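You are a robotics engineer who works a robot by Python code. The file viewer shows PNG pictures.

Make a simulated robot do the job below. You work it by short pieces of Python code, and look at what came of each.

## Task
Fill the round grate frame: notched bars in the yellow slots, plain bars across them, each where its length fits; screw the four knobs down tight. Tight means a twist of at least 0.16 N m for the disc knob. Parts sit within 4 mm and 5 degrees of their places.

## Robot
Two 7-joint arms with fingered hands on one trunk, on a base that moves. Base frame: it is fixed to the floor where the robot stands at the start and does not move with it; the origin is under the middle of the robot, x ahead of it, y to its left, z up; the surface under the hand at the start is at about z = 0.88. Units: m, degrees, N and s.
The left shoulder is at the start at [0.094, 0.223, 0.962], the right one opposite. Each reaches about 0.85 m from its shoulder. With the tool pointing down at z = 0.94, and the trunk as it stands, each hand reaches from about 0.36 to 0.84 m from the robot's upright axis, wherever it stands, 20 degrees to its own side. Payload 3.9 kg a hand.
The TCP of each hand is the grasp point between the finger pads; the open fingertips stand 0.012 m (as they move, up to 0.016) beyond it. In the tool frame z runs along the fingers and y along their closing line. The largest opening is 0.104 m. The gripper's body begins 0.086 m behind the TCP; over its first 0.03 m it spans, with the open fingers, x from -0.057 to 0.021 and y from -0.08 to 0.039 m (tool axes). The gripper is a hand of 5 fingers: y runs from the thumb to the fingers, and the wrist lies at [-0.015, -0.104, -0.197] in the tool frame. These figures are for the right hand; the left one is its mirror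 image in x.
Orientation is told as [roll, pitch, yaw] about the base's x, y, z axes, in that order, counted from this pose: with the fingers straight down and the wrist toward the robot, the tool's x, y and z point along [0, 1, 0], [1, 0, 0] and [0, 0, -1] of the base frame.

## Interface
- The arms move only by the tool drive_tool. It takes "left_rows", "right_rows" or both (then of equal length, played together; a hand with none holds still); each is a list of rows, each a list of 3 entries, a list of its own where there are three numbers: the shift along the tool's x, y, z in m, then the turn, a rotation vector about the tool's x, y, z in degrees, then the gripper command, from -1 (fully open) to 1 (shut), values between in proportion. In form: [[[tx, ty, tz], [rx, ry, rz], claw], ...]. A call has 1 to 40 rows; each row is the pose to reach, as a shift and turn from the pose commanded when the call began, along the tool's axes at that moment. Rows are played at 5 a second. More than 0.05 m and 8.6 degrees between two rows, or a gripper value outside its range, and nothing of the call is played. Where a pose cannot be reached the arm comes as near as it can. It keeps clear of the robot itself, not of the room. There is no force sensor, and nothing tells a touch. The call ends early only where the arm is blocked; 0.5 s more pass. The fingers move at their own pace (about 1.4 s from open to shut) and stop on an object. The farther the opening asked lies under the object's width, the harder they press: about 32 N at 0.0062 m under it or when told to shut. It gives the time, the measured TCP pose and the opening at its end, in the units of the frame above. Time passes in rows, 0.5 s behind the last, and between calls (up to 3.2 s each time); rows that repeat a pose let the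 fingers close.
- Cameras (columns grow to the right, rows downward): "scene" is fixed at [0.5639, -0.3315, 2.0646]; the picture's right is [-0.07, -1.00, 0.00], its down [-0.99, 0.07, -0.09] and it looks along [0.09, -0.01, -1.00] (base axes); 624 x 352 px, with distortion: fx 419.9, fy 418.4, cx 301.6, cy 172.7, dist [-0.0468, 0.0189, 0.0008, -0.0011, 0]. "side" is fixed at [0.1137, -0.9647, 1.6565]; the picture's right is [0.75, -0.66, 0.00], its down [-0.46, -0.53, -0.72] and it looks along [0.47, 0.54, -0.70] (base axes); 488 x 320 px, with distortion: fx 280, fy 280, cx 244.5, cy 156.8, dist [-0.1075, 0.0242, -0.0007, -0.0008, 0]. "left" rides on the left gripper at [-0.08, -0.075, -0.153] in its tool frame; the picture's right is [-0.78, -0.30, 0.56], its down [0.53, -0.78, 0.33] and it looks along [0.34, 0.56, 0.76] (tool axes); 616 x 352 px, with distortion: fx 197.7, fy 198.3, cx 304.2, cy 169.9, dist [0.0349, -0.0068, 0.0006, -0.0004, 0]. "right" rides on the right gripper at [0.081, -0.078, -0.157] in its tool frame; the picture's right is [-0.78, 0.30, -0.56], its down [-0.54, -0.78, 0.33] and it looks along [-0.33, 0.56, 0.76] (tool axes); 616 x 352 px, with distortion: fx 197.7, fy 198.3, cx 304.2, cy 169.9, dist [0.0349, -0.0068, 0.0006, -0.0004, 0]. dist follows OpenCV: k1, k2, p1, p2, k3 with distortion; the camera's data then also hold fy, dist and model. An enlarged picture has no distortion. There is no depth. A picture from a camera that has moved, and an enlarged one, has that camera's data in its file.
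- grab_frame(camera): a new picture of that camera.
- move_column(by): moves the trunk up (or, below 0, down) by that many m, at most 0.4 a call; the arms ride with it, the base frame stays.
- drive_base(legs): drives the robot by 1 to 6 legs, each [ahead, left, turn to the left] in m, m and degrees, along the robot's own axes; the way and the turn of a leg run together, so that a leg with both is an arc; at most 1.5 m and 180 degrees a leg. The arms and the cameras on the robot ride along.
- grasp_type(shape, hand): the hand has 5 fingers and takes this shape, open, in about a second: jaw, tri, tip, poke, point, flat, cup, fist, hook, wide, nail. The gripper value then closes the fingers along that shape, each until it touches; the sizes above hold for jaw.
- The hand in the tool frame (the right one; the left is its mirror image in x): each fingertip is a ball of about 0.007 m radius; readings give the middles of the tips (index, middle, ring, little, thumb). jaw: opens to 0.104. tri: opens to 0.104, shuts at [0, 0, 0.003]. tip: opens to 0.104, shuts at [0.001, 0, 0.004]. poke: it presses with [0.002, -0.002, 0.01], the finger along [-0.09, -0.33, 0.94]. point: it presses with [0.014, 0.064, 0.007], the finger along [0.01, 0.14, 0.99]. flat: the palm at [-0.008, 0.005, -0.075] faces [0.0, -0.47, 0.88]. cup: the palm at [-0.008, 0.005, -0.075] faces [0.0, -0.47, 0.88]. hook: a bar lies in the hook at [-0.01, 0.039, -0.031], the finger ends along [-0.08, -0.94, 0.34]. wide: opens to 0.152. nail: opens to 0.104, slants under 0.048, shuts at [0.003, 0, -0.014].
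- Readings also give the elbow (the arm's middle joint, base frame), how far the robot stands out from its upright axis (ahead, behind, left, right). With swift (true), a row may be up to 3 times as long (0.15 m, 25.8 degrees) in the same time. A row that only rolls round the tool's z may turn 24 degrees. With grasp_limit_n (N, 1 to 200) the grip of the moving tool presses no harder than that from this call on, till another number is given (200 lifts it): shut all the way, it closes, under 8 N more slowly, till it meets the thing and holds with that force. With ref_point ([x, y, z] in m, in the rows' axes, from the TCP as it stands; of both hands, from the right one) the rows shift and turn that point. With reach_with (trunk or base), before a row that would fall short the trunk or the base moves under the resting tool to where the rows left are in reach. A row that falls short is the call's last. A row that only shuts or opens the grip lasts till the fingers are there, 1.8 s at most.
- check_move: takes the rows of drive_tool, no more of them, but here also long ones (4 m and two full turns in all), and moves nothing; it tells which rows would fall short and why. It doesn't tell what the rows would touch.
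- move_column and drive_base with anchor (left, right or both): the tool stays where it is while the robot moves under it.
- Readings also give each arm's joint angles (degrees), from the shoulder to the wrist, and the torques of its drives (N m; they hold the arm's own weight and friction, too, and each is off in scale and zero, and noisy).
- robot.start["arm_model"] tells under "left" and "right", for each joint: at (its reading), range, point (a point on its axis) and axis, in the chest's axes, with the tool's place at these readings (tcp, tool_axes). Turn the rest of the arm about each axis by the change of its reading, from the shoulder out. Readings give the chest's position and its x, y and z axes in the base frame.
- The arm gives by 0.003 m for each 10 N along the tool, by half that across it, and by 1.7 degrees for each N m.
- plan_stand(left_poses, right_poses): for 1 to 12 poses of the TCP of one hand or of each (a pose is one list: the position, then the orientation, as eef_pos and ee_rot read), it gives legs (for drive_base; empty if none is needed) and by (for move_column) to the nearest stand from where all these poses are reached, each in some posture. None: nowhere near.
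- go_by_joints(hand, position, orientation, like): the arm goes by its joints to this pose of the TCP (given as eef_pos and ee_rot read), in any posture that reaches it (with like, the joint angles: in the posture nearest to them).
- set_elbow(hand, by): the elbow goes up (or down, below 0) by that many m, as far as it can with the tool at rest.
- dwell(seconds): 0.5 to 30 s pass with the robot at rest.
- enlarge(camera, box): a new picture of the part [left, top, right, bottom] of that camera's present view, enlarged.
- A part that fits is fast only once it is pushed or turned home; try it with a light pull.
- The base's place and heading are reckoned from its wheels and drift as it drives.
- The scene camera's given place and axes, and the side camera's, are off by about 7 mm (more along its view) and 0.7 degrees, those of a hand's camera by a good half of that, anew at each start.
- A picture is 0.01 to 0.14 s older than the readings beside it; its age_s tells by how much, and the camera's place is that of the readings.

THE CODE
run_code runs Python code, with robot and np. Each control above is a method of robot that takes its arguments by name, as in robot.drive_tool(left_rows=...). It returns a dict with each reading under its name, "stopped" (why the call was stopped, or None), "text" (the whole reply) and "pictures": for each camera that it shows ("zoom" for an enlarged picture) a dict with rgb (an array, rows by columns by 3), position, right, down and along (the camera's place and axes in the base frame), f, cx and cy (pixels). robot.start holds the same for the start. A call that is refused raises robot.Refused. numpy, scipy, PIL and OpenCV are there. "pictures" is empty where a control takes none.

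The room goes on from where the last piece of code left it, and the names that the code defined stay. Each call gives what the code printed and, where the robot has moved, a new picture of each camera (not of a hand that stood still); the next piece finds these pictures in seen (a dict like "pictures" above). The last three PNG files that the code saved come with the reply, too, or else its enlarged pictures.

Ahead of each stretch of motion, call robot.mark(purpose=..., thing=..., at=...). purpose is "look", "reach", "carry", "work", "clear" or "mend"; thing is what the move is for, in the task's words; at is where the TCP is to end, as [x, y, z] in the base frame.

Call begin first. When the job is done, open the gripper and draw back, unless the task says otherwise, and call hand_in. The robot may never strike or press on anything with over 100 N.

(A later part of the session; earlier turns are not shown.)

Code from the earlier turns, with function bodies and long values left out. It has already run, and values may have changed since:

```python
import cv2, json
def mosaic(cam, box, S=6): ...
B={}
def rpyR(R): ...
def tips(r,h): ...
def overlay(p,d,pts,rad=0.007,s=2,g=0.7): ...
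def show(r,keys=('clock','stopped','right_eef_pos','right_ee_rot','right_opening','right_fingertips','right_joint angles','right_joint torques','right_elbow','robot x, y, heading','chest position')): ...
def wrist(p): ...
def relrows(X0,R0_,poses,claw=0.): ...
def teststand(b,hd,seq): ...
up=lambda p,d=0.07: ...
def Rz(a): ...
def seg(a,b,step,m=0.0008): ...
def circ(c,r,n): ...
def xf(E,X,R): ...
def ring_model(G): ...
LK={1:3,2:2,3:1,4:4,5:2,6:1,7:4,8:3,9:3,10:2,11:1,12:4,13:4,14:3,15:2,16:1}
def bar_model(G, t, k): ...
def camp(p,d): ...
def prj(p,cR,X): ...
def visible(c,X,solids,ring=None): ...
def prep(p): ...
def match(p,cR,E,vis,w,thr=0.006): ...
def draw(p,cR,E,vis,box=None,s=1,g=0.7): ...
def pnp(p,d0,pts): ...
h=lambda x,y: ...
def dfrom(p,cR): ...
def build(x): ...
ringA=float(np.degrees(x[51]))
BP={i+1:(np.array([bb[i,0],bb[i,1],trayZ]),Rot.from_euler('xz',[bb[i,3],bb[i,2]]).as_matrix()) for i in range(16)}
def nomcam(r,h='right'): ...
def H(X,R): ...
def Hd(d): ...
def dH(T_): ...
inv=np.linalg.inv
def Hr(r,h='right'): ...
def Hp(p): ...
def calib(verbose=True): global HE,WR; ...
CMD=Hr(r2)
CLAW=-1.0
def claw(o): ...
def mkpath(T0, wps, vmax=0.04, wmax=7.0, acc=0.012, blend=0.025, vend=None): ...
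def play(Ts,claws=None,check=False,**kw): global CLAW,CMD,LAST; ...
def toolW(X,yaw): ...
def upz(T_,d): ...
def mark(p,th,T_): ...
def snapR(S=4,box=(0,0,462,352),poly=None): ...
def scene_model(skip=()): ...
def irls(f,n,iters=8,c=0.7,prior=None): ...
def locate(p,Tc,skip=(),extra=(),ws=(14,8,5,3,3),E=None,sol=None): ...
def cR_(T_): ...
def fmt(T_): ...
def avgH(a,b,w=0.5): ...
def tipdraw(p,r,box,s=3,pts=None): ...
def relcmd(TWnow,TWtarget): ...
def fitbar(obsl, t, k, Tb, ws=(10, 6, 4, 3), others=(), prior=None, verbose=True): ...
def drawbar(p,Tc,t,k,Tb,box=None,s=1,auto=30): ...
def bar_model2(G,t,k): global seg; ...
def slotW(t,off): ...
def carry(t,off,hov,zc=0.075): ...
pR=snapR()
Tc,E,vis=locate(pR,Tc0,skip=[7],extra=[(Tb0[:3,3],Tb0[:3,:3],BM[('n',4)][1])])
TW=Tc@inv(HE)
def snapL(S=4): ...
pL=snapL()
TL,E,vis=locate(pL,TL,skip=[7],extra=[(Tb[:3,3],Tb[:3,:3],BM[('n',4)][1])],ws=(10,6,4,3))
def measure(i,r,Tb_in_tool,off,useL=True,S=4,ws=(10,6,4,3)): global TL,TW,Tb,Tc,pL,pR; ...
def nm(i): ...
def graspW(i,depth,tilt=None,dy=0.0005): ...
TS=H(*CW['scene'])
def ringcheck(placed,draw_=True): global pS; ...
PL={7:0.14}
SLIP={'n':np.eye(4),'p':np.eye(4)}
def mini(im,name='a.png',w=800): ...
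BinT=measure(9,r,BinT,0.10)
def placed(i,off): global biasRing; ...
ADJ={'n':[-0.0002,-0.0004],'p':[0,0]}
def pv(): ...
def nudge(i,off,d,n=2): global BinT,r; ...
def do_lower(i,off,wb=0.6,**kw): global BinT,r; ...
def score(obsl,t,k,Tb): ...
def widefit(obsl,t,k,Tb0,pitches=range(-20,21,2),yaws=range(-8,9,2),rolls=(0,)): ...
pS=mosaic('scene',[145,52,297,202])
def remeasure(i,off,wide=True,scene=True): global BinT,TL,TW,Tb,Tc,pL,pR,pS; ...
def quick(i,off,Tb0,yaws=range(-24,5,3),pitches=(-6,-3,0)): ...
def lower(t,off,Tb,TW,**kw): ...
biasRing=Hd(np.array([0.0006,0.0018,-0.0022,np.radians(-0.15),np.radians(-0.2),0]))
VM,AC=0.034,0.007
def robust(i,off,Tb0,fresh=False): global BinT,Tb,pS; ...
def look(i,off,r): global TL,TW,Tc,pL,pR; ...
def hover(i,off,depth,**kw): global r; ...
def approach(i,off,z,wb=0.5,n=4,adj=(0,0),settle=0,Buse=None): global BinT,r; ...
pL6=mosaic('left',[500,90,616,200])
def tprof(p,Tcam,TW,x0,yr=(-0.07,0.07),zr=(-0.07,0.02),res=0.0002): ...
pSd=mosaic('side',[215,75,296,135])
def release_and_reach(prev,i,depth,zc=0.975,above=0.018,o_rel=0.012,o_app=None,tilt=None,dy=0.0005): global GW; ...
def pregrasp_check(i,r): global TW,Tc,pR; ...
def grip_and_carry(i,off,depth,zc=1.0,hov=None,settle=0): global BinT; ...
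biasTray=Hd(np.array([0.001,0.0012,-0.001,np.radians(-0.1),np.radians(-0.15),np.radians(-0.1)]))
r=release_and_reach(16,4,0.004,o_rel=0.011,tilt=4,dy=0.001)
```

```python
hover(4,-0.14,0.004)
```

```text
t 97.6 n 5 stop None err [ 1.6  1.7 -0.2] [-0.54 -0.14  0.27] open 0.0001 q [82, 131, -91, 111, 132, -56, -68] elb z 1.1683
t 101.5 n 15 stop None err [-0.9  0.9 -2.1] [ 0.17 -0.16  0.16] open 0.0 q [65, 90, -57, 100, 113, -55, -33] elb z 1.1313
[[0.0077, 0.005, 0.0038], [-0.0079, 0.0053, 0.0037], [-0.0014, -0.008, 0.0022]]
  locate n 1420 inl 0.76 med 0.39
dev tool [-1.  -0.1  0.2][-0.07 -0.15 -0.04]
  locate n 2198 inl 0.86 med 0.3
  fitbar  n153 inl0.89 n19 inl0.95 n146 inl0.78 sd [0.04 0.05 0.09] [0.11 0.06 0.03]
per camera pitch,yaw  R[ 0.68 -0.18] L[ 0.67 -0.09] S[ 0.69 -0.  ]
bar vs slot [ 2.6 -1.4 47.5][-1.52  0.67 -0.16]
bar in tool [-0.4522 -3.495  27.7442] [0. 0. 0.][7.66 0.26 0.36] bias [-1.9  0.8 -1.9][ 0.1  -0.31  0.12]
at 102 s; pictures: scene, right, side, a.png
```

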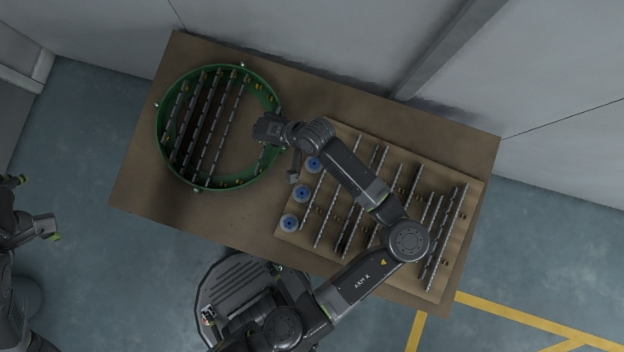

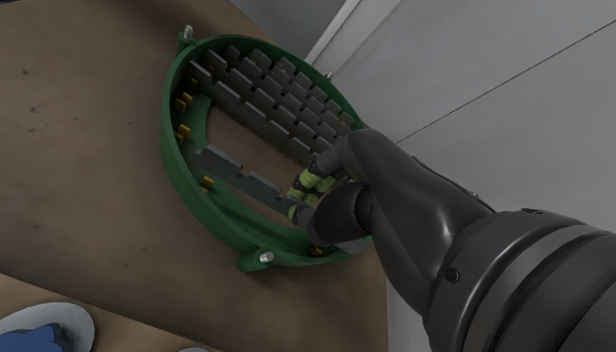

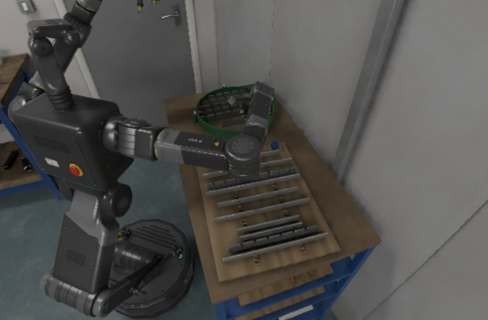

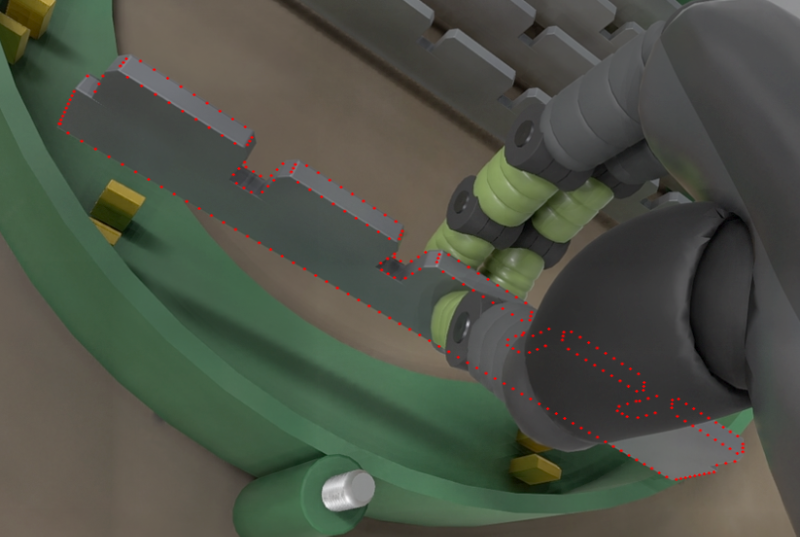

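```python
do_lower(4,-0.14,wb=0.55,inw=0.003,adj=[0.0002,0.0002])
```

```text
t 103.7 n 9 stop None err [ 0.7  1.4 -2.5] [ 0.15 -0.04  0.23] open 0.0001 q [60, 91, -62, 101, 115, -45, -38] elb z 1.1328
  locate n 1381 inl 0.75 med 0.42
dev tool [-0.2  0.5 -0.2][-0.01 -0.12  0.  ]
  fitbar  n118 inl0.86 sd [0.1  0.15 0.25] [0.16 0.12 0.08]
slip [ 1.   0.  -0.2][-0.92 -0.16  0.22]
bar vs slot [-0.2  0.5 -0.5][-1.1  -0.05  0.04]
bar in tool [-1.4115 -3.4933 27.977 ] [0. 0. 0.][8.58 0.11 0.13] bias [ 0.5  1.8 -2.7][ 0.14 -0.16  0.24]
at 104 s; pictures: scene, right, side, a.png
```

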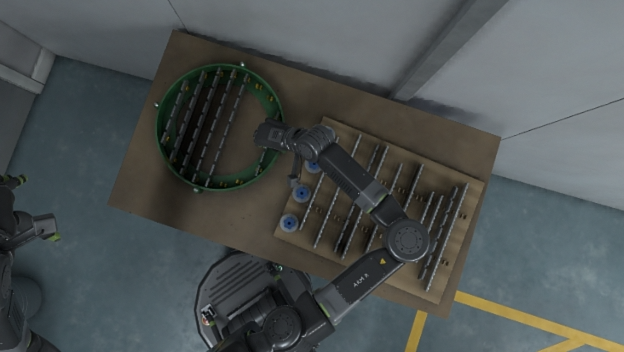

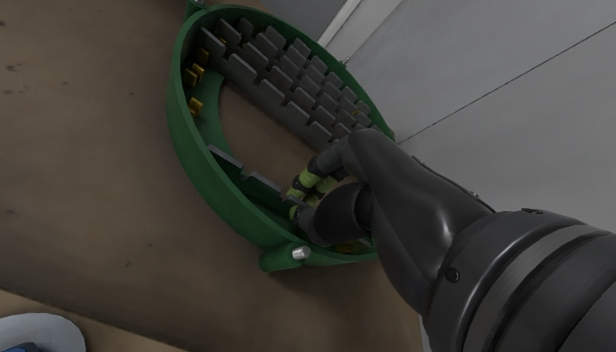

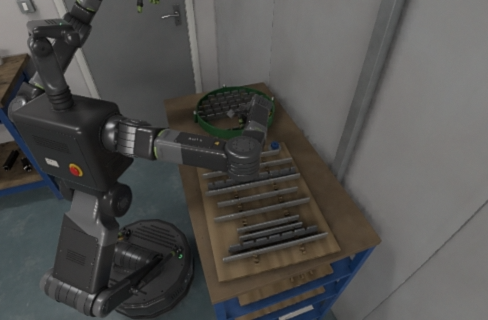

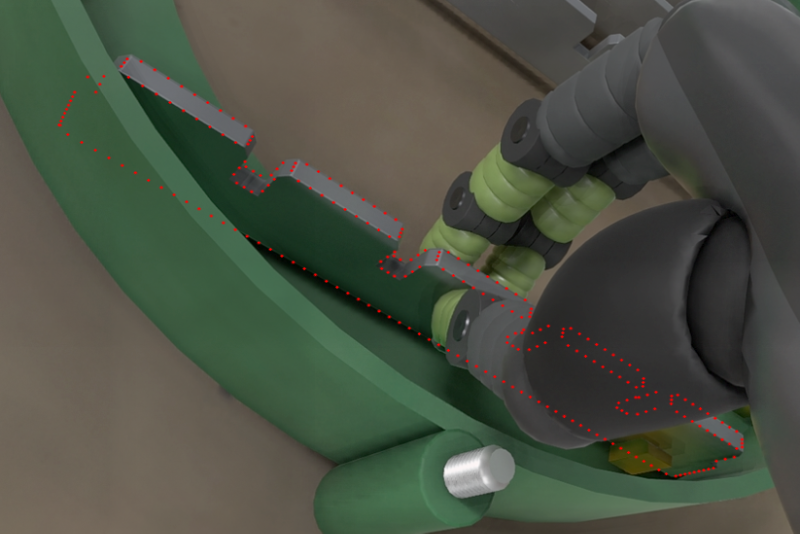

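```python
placed(4,-0.14)
r=release_and_reach(4,5,0.005,o_rel=0.009,o_app=0.013)
pregrasp_check(5,r)
```

```text
t 105.0 n 1 stop None err [ 0.5  1.5 -1. ] [ 0.25 -0.04  0.23] open 0.0104 q [60, 91, -62, 101, 115, -45, -38] elb z 1.1328
t 108.8 n 13 stop None err [ 0.3  0.1 -0.5] [-0.38 -0.03  0.19] open 0.0125 q [80, 134, -89, 107, 139, -60, -75] elb z 1.1787
  locate n 2926 inl 0.82 med 0.44
tool vs target [ -0.9  -0.9 -17.4][-6.15 -0.04  0.29] tips [[0.0087, 0.0129, 0.0033], [-0.0091, 0.013, 0.0041], [0.0, -0.0143, 0.0028]]
bias [ 0.1  0.3 -0.5][-0.25 -0.2   0.19]
  fitbar  n280 inl0.91 sd [0.04 0.06 0.1 ] [0.13 0.05 0.03]
bar moved [ 0.1 -0.3 -0. ][-0.61 -0.09 -0.09]
at 109 s; pictures: scene, right, side, a.png
```

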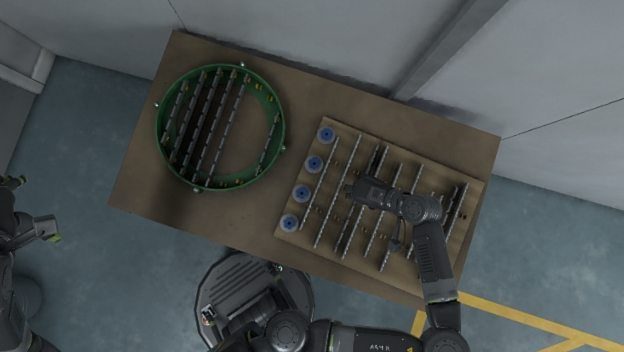

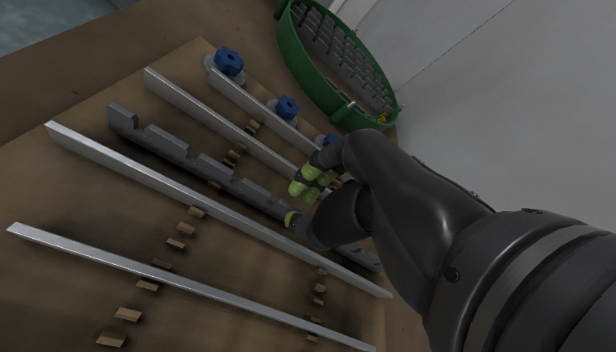

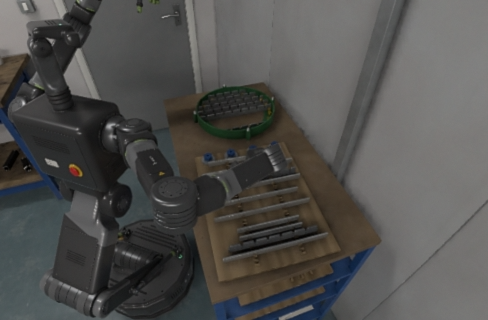

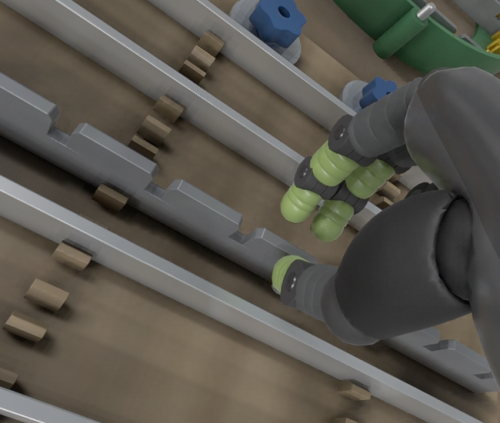

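```python
hover(5,-0.06,0.005,hov=0.051,settle=2)
```

```text
t 111.1 n 5 stop None err [ 1.7 -0.7 -0.8] [-0.02 -0.24  0.08] open 0.001 q [81, 133, -92, 108, 138, -59, -76] elb z 1.1744
t 115.6 n 21 stop None err [-0.1  1.3 -0.5] [-0.04 -0.04  0.64] open 0.0002 q [61, 76, -47, 95, 100, -58, -24] elb z 1.0902
[[0.0088, 0.0073, 0.0034], [-0.0092, 0.0078, 0.0037], [-0.0007, -0.0061, 0.0026]]
  locate n 1398 inl 0.73 med 0.42
dev tool [-0.5  0.3 -0.5][-0.01 -0.18 -0.21]
  locate n 2262 inl 0.86 med 0.31
  fitbar  n231 inl0.75 n342 inl0.87 n287 inl0.96 sd [0.03 0.03 0.05] [0.07 0.03 0.01]
per camera pitch,yaw  R[ 1.39 -0.19] L[ 1.25 -0.16] S[ 1.49 -0.11]
bar vs slot [ 1.   2.6 48.5][ 1.54  1.41 -0.17]
bar in tool [-0.2608 -0.8806 27.3471] [0. 0. 0.][6.75 0.88 0.11] bias [-0.6  1.6 -1. ][-0.04 -0.22  0.43]
at 116 s; pictures: scene, right, side, a.png
```

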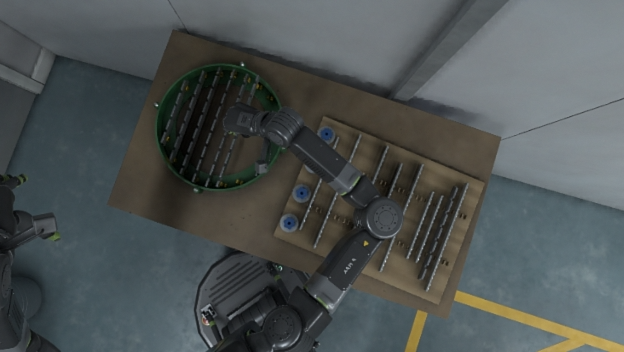

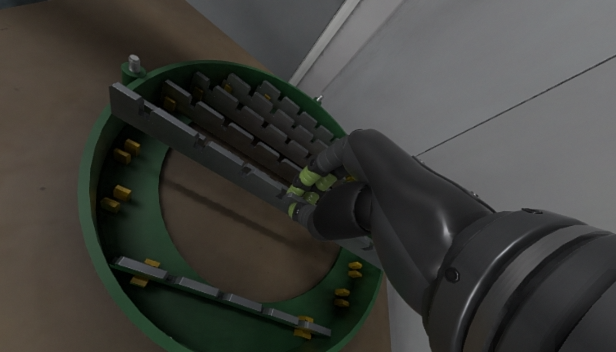

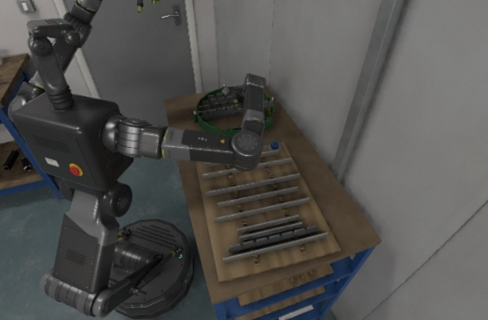

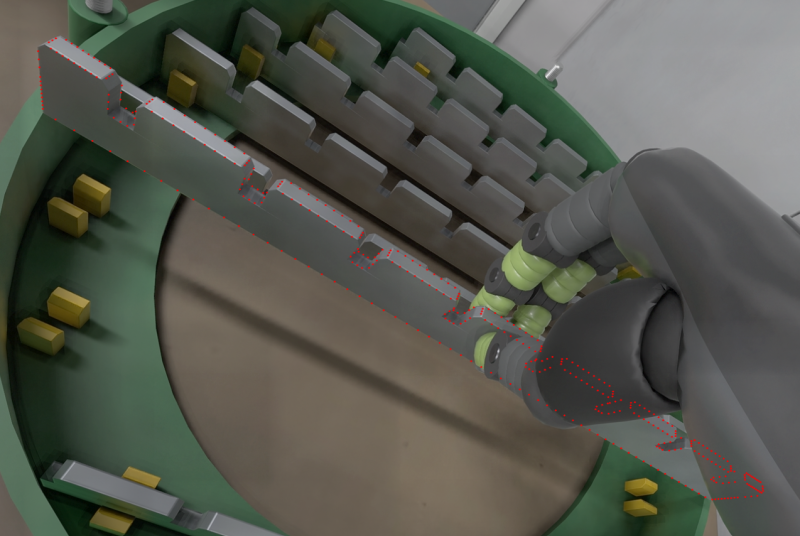

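```python
biasRing=Hd(np.array([0.0004,0.0019,-0.0022,np.radians(-0.05),np.radians(-0.2),np.radians(0.15)]))
do_lower(5,-0.06,wb=0.6,adj=[0.0003,-0.0001])
```

```text
t 117.8 n 9 stop None err [-0.8  0.6 -3.4] [-0.37 -0.35  0.14] open 0.0007 q [55, 76, -49, 95, 98, -52, -26] elb z 1.0818
  locate n 1432 inl 0.71 med 0.5
dev tool [-0.7  0.9  1.1][ 0.06 -0.04 -0.11]
  fitbar  n223 inl0.84 sd [0.04 0.07 0.1 ] [0.1  0.05 0.03]
slip [ 0.2 -0.3  0.4][-0.43  0.25 -0.16]
bar vs slot [ 1.8 -0.5 -0. ][-0.16  0.04  0.05]
bar in tool [-0.4916 -1.0983 26.8981] [0. 0. 0.][7.18 1.12 0.28] bias [-1.4  1.6 -2.3][-0.31 -0.39  0.04]
at 118 s; pictures: scene, right, side, a.png
```

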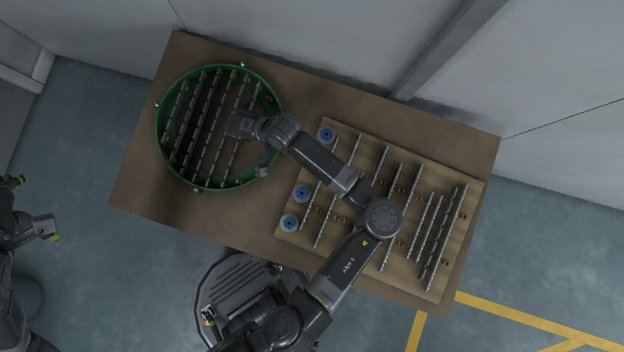

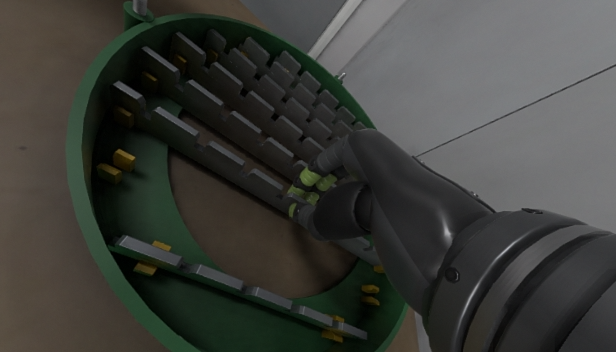

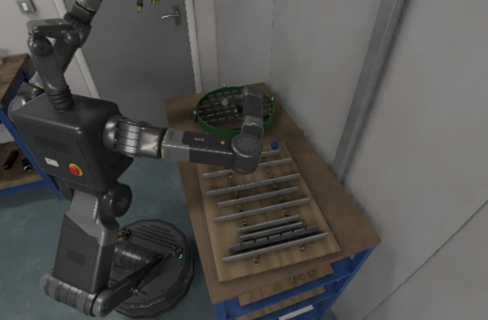

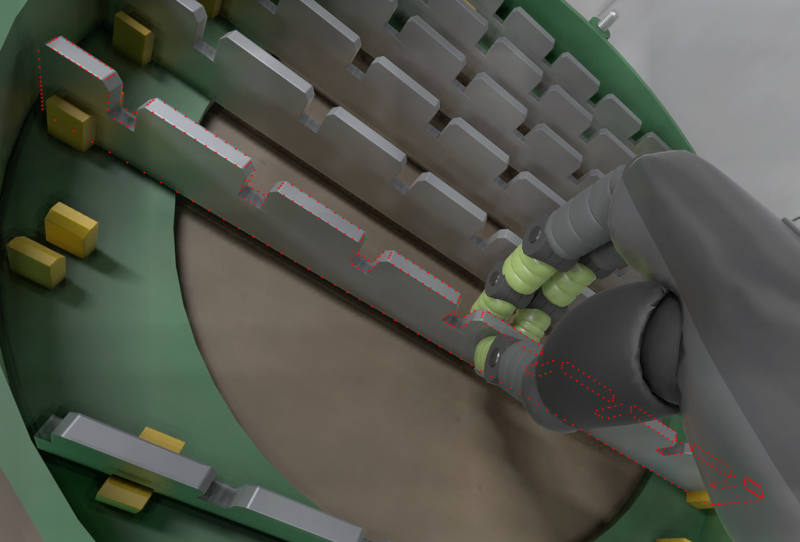

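```python
nudge(5,-0.06,[-0.0018,0.0002,0.0007])
```

```text
t 118.5 n 2 stop None err [-0.8  1.3 -1. ] [-0.07 -0.24  0.04] open 0.0007 q [55, 76, -49, 96, 98, -53, -25] elb z 1.0818
  locate n 1426 inl 0.71 med 0.51
dev tool [-0.6  0.1 -0.6][-0.07 -0.09  0.05]
  fitbar  n222 inl0.84 sd [0.04 0.07 0.1 ] [0.1  0.05 0.03]
slip [ 0.2 -0.   0. ][-0.01 -0.1   0.03]
bar vs slot [ 0.2 -0.6 -0. ][-0.33  0.01  0.03]
at 119 s; pictures: scene, side, a.png
```

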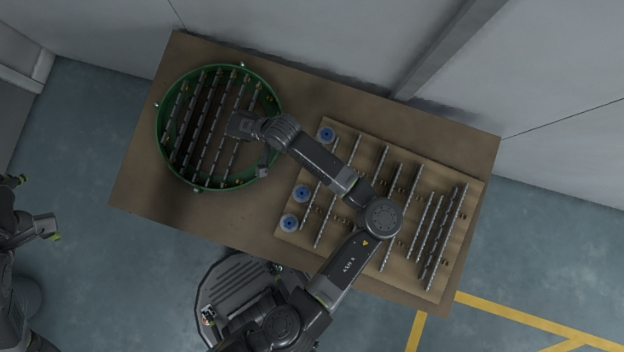

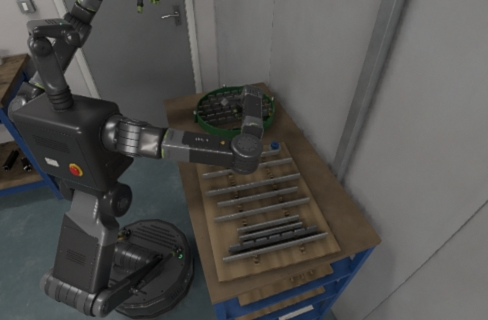

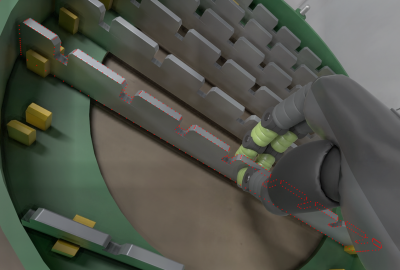

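```python
placed(5,-0.06)
biasTray=Hd(np.array([0.002,0.0005,-0.0006,np.radians(-0.2),np.radians(-0.2),0]))
r=release_and_reach(5,14,0.005,o_rel=0.013)
pregrasp_check(14,r)
```

```text
t 120.7 n 1 stop None err [-0.2  0.3 -0.5] [-0.27 -0.15  0.14] open 0.015 q [55, 76, -49, 96, 98, -52, -25] elb z 1.0788
t 125.9 n 20 stop None err [ 1.1  1.2 -0.1] [-0.18 -0.04 -0.09] open 0.0151 q [88, 137, -95, 64, 140, -96, -106] elb z 1.1538
  locate n 3294 inl 0.8 med 0.45
tool vs target [ -0.7   1.  -17.5][-5.93  0.02 -0.11] tips [[0.0092, 0.0132, 0.0035], [-0.0092, 0.0142, 0.0023], [0.0001, -0.0142, 0.0031]]
bias [ 1.3  1.4 -0. ][-0.13 -0.18 -0.11]
  fitbar  n239 inl0.82 sd [0.05 0.07 0.12] [0.14 0.07 0.03]
bar moved [-0.  -0.4  0.1][-0.64 -0.17 -0.1 ]
at 126 s; pictures: scene, right, side, a.png
```

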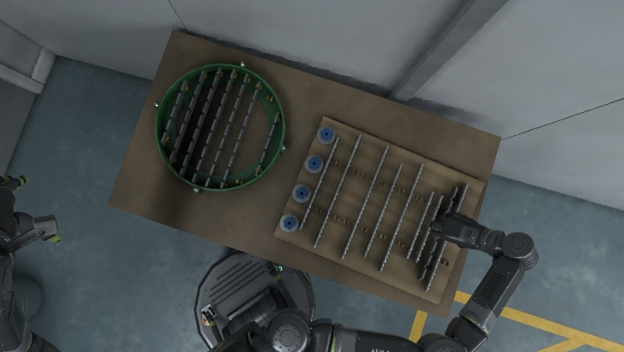

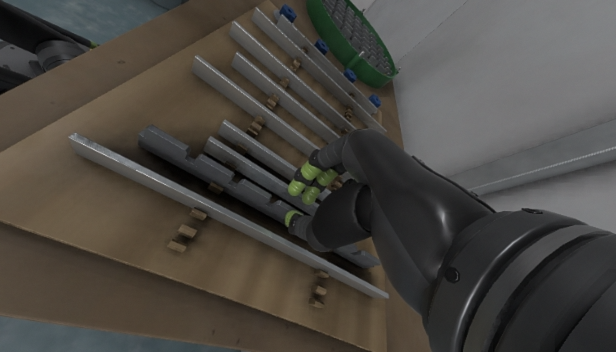

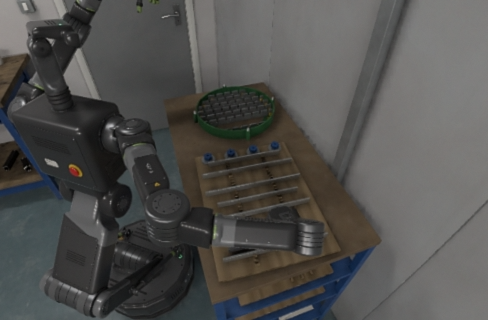

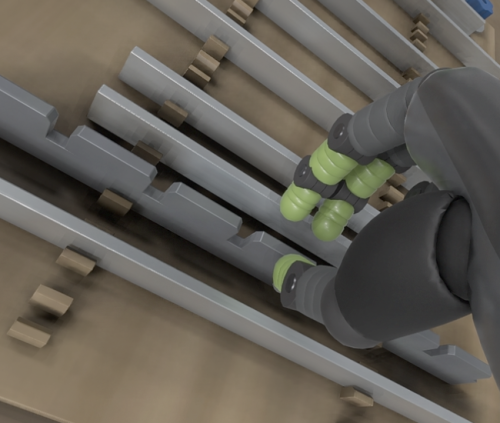

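```python
hover(14,-0.10,0.005,hov=0.050,settle=1)
```

```text
t 128.1 n 5 stop None err [1.5 0.5 1.6] [-0.11 -0.02 -0.2 ] open 0.0022 q [90, 137, -98, 63, 138, -95, -108] elb z 1.1454
t 134.2 n 26 stop None err [ 0.3  0.4 -5.1] [-0.13 -0.14  0.1 ] open 0.0001 q [65, 84, -56, 98, 109, -54, -29] elb z 1.1202
[[0.0092, 0.0068, 0.0035], [-0.0087, 0.0056, 0.0028], [-0.0001, -0.0072, 0.0022]]
  locate n 1651 inl 0.7 med 0.5
dev tool [0.1 1.1 0.9][-0.09 -0.15 -0.04]
  locate n 2659 inl 0.86 med 0.29
  fitbar  n192 inl0.68 n229 inl0.84 n205 inl0.95 sd [0.03 0.03 0.06] [0.08 0.04 0.01]
per camera pitch,yaw  R[0.14 0.48] L[0.16 0.39] S[0.19 0.53]
bar vs slot [-0.2  0.5 52.6][1.88 0.07 0.45]
bar in tool [-0.1544 -2.2022 25.1774] [0. 0. 0.][ 6.69 -0.32 -0.09] bias [ 0.4  1.5 -4.3][-0.21 -0.29  0.06]
at 134 s; pictures: scene, right, side, a.png
```

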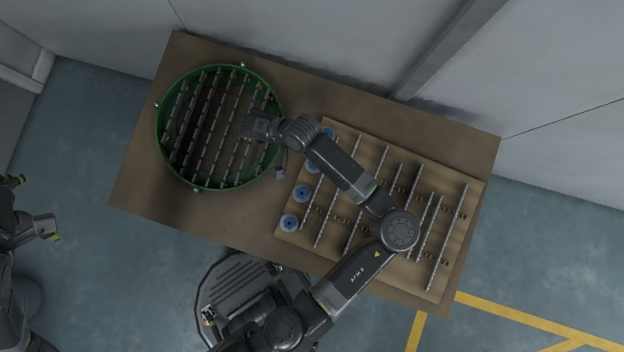

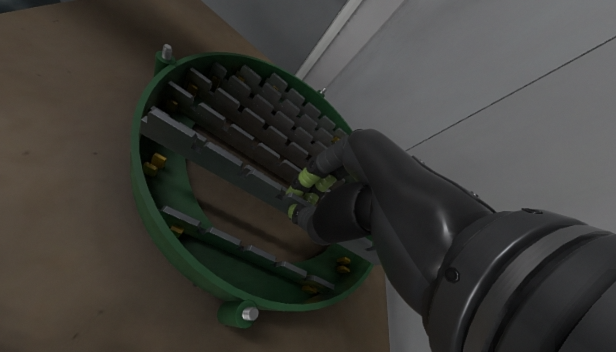

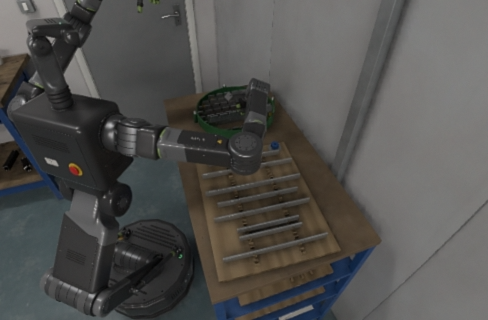

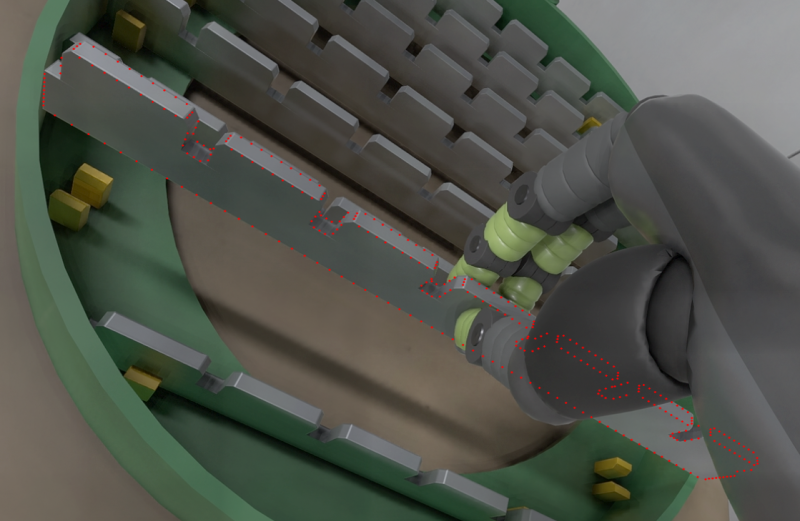

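```python
do_lower(14,-0.10,wb=0.4,adj=[0.0,0.0])
```

```text
t 136.3 n 9 stop None err [ 0.4  1.6 -4.5] [-0.44 -0.04  0.19] open 0.0001 q [60, 83, -59, 97, 107, -48, -31] elb z 1.1098
  locate n 1732 inl 0.67 med 0.55
dev tool [-0.9  0.2  0.7][-0.04 -0.17  0.05]
  fitbar  n174 inl0.85 sd [0.04 0.07 0.11] [0.11 0.07 0.05]
slip [-0.1 -0.5  0.5][-0.81 -0.11  0.23]
bar vs slot [ 0.6 -0.3 -0.2][-0.47 -0.06  0.09]
bar in tool [-0.0819 -2.6213 24.6562] [0. 0. 0.][ 7.49 -0.42 -0.32] bias [-0.5  1.8 -3.8][-0.49 -0.21  0.24]
at 136 s; pictures: scene, right, side, a.png
```

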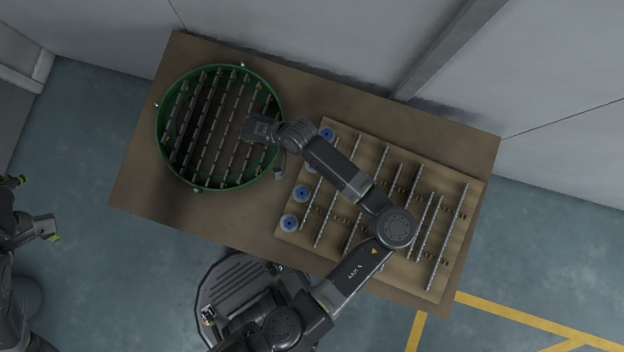

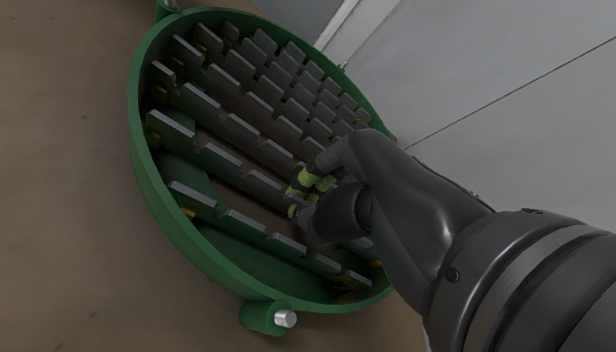

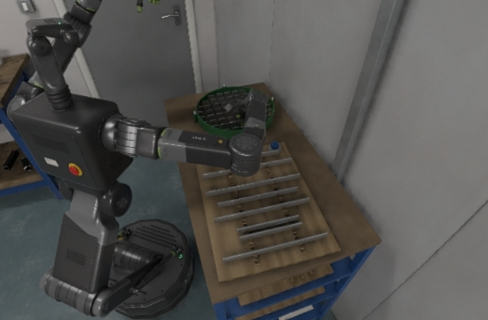

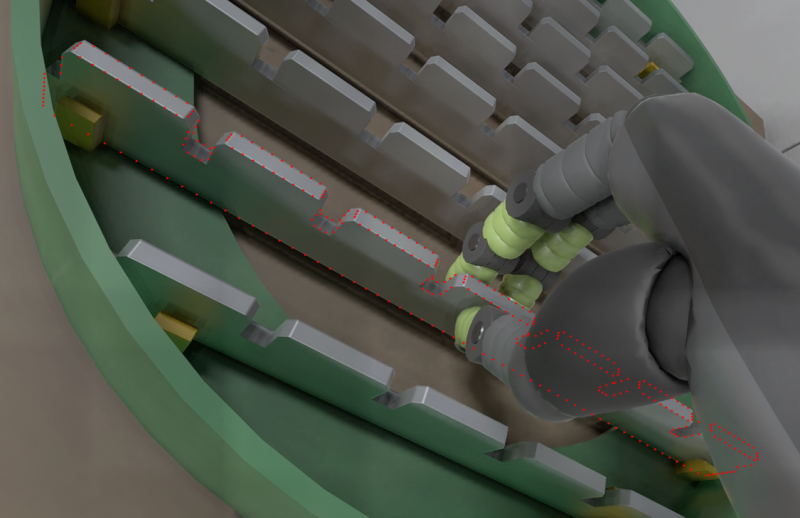

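```python
placed(14,-0.10)
r=release_and_reach(14,12,0.0028,o_rel=0.011,tilt=5,dy=0.001,above=0.016)
pregrasp_check(12,r);ringcheck(PL,False);mini((255*(pS['rgb']/255.)**0.75).astype(np.uint8),'b.png',900)
```

```text
t 137.6 n 1 stop None err [-0.4  1.4 -0.2] [-0.24  0.06  0.19] open 0.0105 q [60, 83, -59, 97, 107, -48, -32] elb z 1.1076
t 142.3 n 18 stop None err [ 2.   1.2 -0.2] [-0.08 -0.05  0.04] open 0.0106 q [86, 139, -96, 79, 140, -86, -99] elb z 1.1607
  locate n 3200 inl 0.79 med 0.45
tool vs target [ -0.4   0.3 -16. ][-4.84  0.02 -0.06] tips [[0.0088, 0.0118, 0.0041], [-0.0081, 0.0119, 0.0038], [-0.0001, -0.0132, 0.0029]]
bias [ 1.6  0.7 -0.5][-0.04 -0.18 -0.06]
  fitbar  n184 inl0.93 sd [0.06 0.19 0.4 ] [0.23 0.28 0.15]
bar moved [-0.  -0.   0.5][0.76 0.24 0.1 ]
ring moved [0. 0. 0.][0.   0.   0.01] inl 0.93
7 n 0.14 [ 0.4  0.5 -0. ][-0.11  0.    0.  ]
9 n 0.1 [ 0.6  0.6 -0. ][-0.11  0.    0.01]
2 n 0.06 [ 0.1  0.2 -0. ][-0.16  0.    0.15]
11 n 0.02 [ 0.2 -0.2 -0. ][-0.09  0.    0.02]
16 n -0.02 [-0.   0.5 -0. ][-0.02  0.    0.01]
4 n -0.14 [-0.4  0.4 -0. ][0.19 0.   0.13]
5 n -0.06 [-0.  -0.5 -0. ][0.02 0.   0.07]
14 n -0.1 [ 0.5 -0.3 -0. ][0.05 0.   0.18]
at 142 s; pictures: scene, right, side, a.png, b.png
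```

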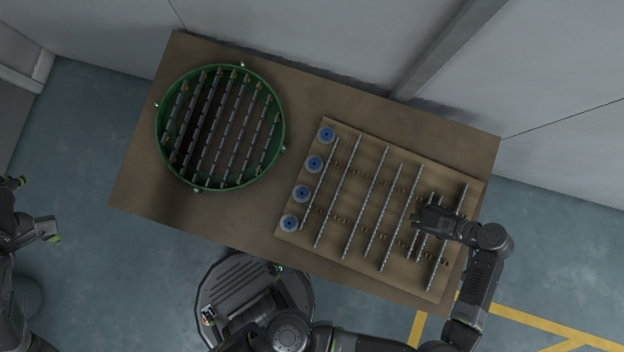

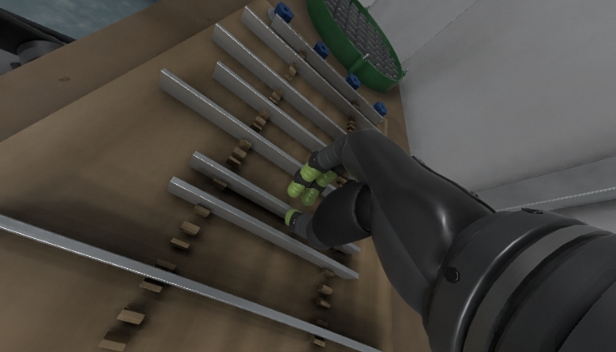

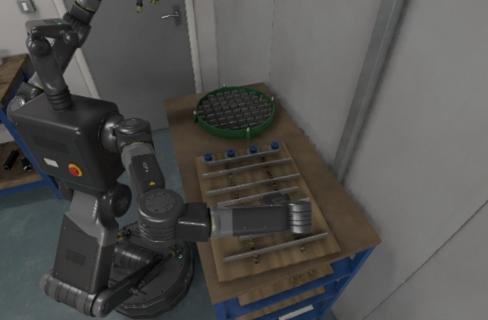

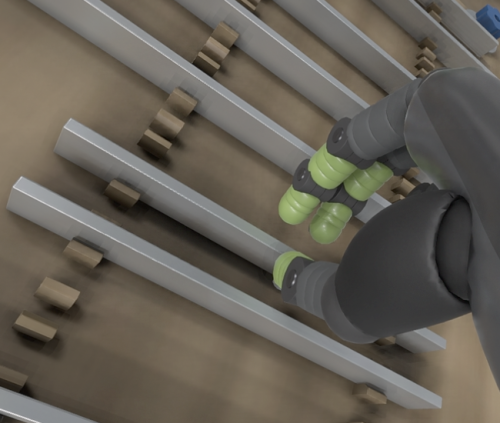

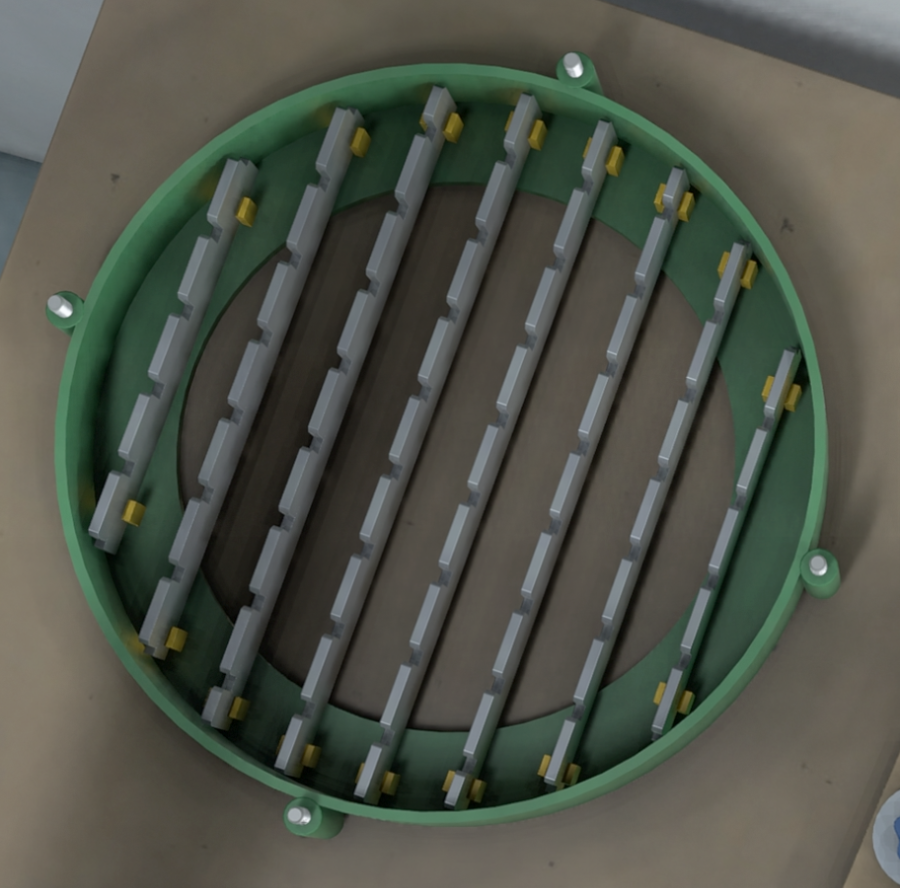

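```python
biasRing=Hd(np.array([0.0011,0.0007,-0.0025,0,np.radians(-0.2),0]))
SLIP['p']=Hd(np.array([0.0002,-0.0003,0.0003,np.radians(-1.5),0,0]))
hover(12,0.14,0.0028,zc=0.99,hov=0.032)
```

```text
t 144.2 n 5 stop None err [ 1.5  0.2 -0.3] [ 0.09  0.07 -0.03] open 0.0005 q [88, 139, -98, 78, 139, -84, -100] elb z 1.1565
t 150.5 n 27 stop None err [ 0.4 -1.  -2.3] [-0.15  0.2  -0.2 ] open 0.0 q [-56, 143, 32, 70, 79, -56, 91] elb z 1.2464
[[0.0077, 0.006, 0.0033], [-0.0078, 0.0069, 0.0039], [-0.0009, -0.0069, 0.0025]]
  locate n 1039 inl 0.86 med 0.44
dev tool [ 1.4  0.6 -0. ][-0.07 -0.31  0.03]
  locate n 2735 inl 0.84 med 0.26
  fitbar  n175 inl0.98 n157 inl0.83 n224 inl0.92 sd [0.04 0.05 0.08] [0.12 0.06 0.03]
per camera pitch,yaw  R[-1.41 -1.82] L[-1.35 -2.43] S[-1.51 -1.85]
bar vs slot [-0.2  0.9 30. ][-0.63 -1.43 -1.84]
bar in tool [-0.7336 -1.3126 19.9457] [0. 0. 0.][ 7.36 -1.61  1.93] bias [ 1.8 -0.4 -2.3][-0.22 -0.11 -0.17]
at 151 s; pictures: scene, right, side, a.png
```

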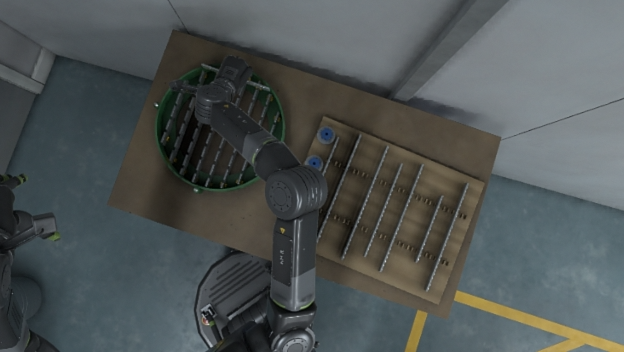

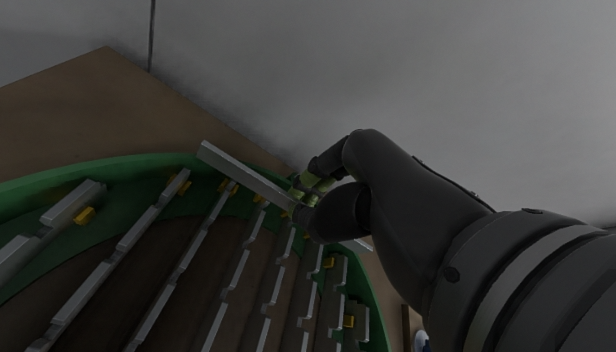

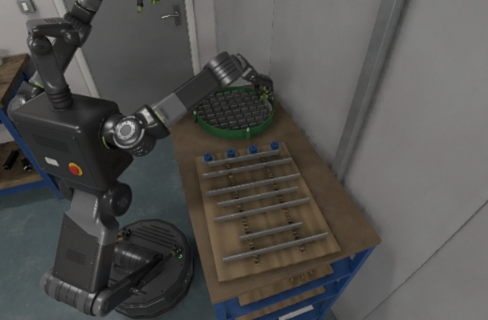

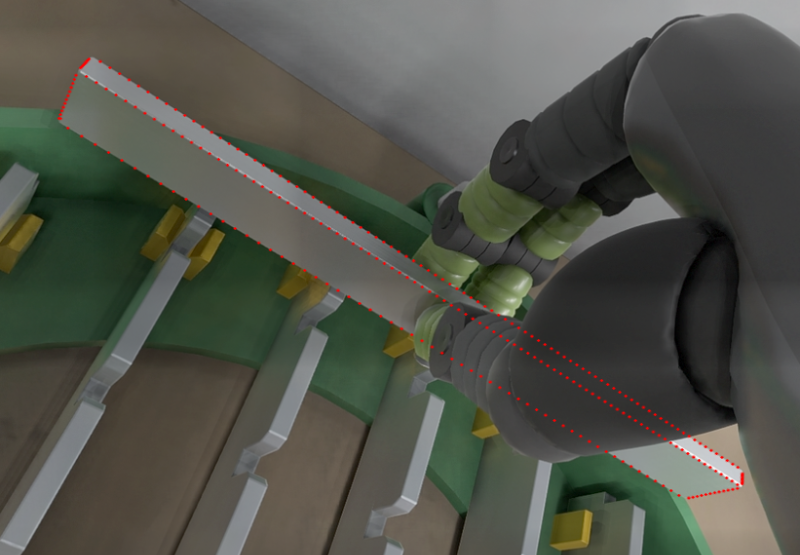

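```python
def lower(t,off,Tb,TW,inw=None,press=0.001,adj=None):
    S_=slotW(t,off);BinT_=inv(TW)@Tb
    if inw is None: inw={14:0.0015,10:0.001,6:0.0005,2:0.0}[int(round(abs(off)*100))]
    d=-np.sign(off)*inw*(Rz(ringA)@[1,0,0]);adj=np.array(ADJ[t] if adj is None else adj)
    def at(z,k=0):
        T_=upz(S_,z);T_[:3,3]+=k*d+Rz(ringA)@np.r_[adj,0];return relcmd(TW,T_@inv(BinT_))
    z0=Tb[2,3]-S_[2,3]
    zs=[(0.0255,1),(0.023,1),(0.020,0.6),(0.0165,0),(0.013,0),(0.009,0),(0.003,0),(-press,0)]
    p=[at(*a) for a in zs if a[0]<z0-0.0005]
    if z0>0.0275: p=[avgH(CMD,p[0],0.55)]+p
    return p
ADJ['p']=[0.0002,0]
biasRing=Hd(np.array([0.0018,-0.0004,-0.0025,np.radians(-0.15),np.radians(-0.15),np.radians(-0.1)]))
do_lower(12,0.14,wb=0.3)
```

```text
t 152.7 n 9 stop None err [ 1.3 -0.  -2.5] [-0.17  0.03  0.07] open 0.0 q [-59, 142, 31, 72, 75, -52, 96] elb z 1.2398
  locate n 755 inl 0.63 med 0.69
dev tool [ 1.4 -0.   1.4][ 0.03 -0.67 -0.02]
  fitbar  n155 inl0.99 sd [0.07 0.2  0.34] [0.2  0.26 0.17]
slip [ 0.3 -0.1  0.4][-0.09 -0.06  0.63]
bar vs slot [-0.5  0.3 -1.7][-0.14 -0.56  0.35]
bar in tool [-0.9876 -1.382  19.4928] [0. 0. 0.][ 7.46 -1.64  1.3 ] bias [ 2.7 -0.1 -1.1][-0.14 -0.65  0.06]
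at 153 s; pictures: scene, right, side, a.png
```

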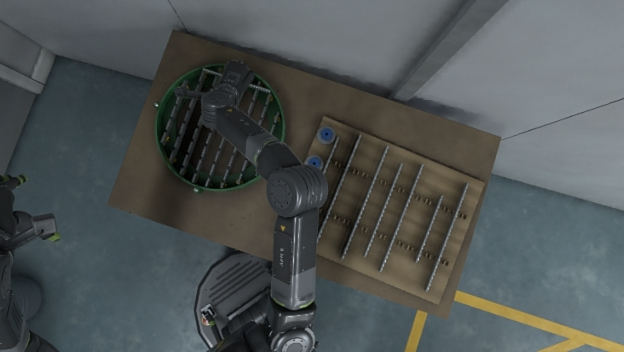

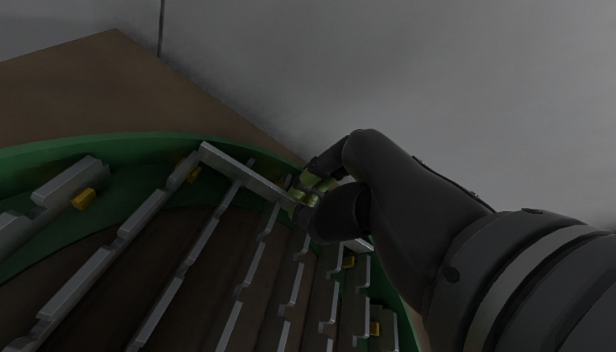

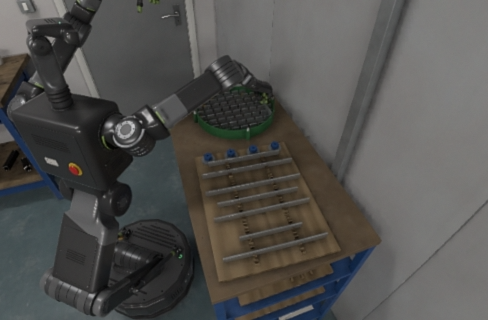

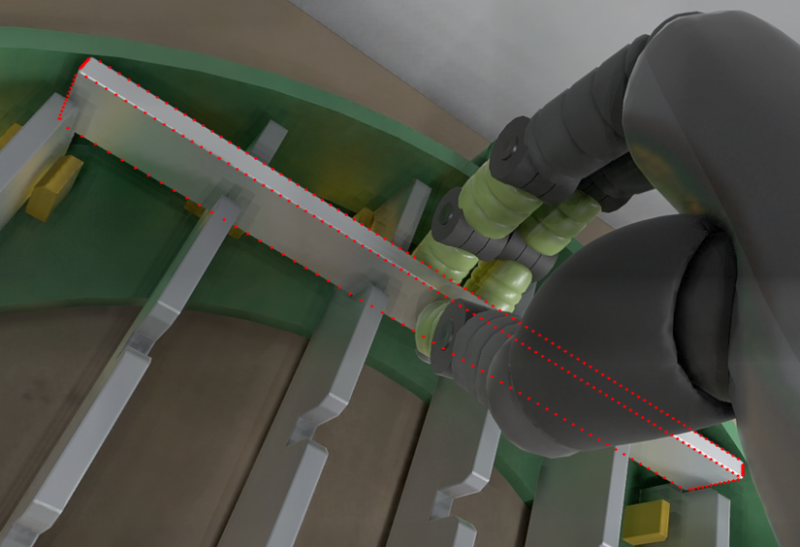

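```python
def placed(i,off):
    T_=slotW(B[i]['t'],off);BP[i]=(T_[:3,3].copy(),T_[:3,:3].copy());PL[i]=off
def heights():
    global pL,TL
    pL=snapL();TL,_,_=locate(pL,TL,ws=(8,5,3))
    for i,off in PL.items():
        if B[i]['t']=='p':
            T_=fitbar([(pL,TL,1),(pS,TS,1)],'p',LK[i],H(*BP[i]),ws=(5,3),others=scene_model([i])[1],prior=[0.001,0.001,0.001,0.003,0.01,0.01],verbose=False);print(' 3d',i,off,fmt(inv(slotW('p',off))@T_))
placed(12,0.14)
biasTray=Hd(np.array([0.0015,0.0009,-0.0005,np.radians(-0.15),np.radians(-0.2),0]))
r=release_and_reach(12,8,0.003,o_rel=0.009,o_app=0.013,tilt=5,above=0.016)
pregrasp_check(8,r);ringcheck({12:0.14},False);heights()
```

```text
t 154.0 n 1 stop None err [ 2.1  1.6 -1.6] [-0.26  0.14 -0.03] open 0.0097 q [-59, 142, 31, 72, 75, -52, 96] elb z 1.2388
t 157.9 n 19 stop stopped in row 12 (right hand): the arm was blocked; the commanded pose is now the measured one err [-86.  250.  -33.9] [-1.9  -4.29 40.59] open 0.0134 q [-17, 60, 54, 116, 66, -84, 8] elb z 0.9854
  locate n 2429 inl 0.88 med 0.4
tool vs target [-88.2 246.  -69.7][-6.55 -2.56 40.75] tips [[0.0091, 0.0142, 0.0044], [-0.0091, 0.0135, 0.0046], [0.0001, -0.0143, 0.0027]]
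bias [-86.6 250.5 -33.5][-1.98 -4.47 40.58]
  fitbar  n0 inl0.00 sd [1. 1. 1.] [1.15 0.57 0.57]
bar moved [ 0. -0.  0.][0. 0. 0.]
ring moved [0. 0. 0.][0.   0.   0.01] inl 0.92
12 p 0.14 [-1.3  0.1  0. ][-0.02 -0.    0.31]
  locate n 3088 inl 0.89 med 0.22
 3d 12 0.14 [-1.4  0.2 -0. ][ 0.03 -0.13  0.28]
at 158 s; pictures: scene, right, side, a.png
```

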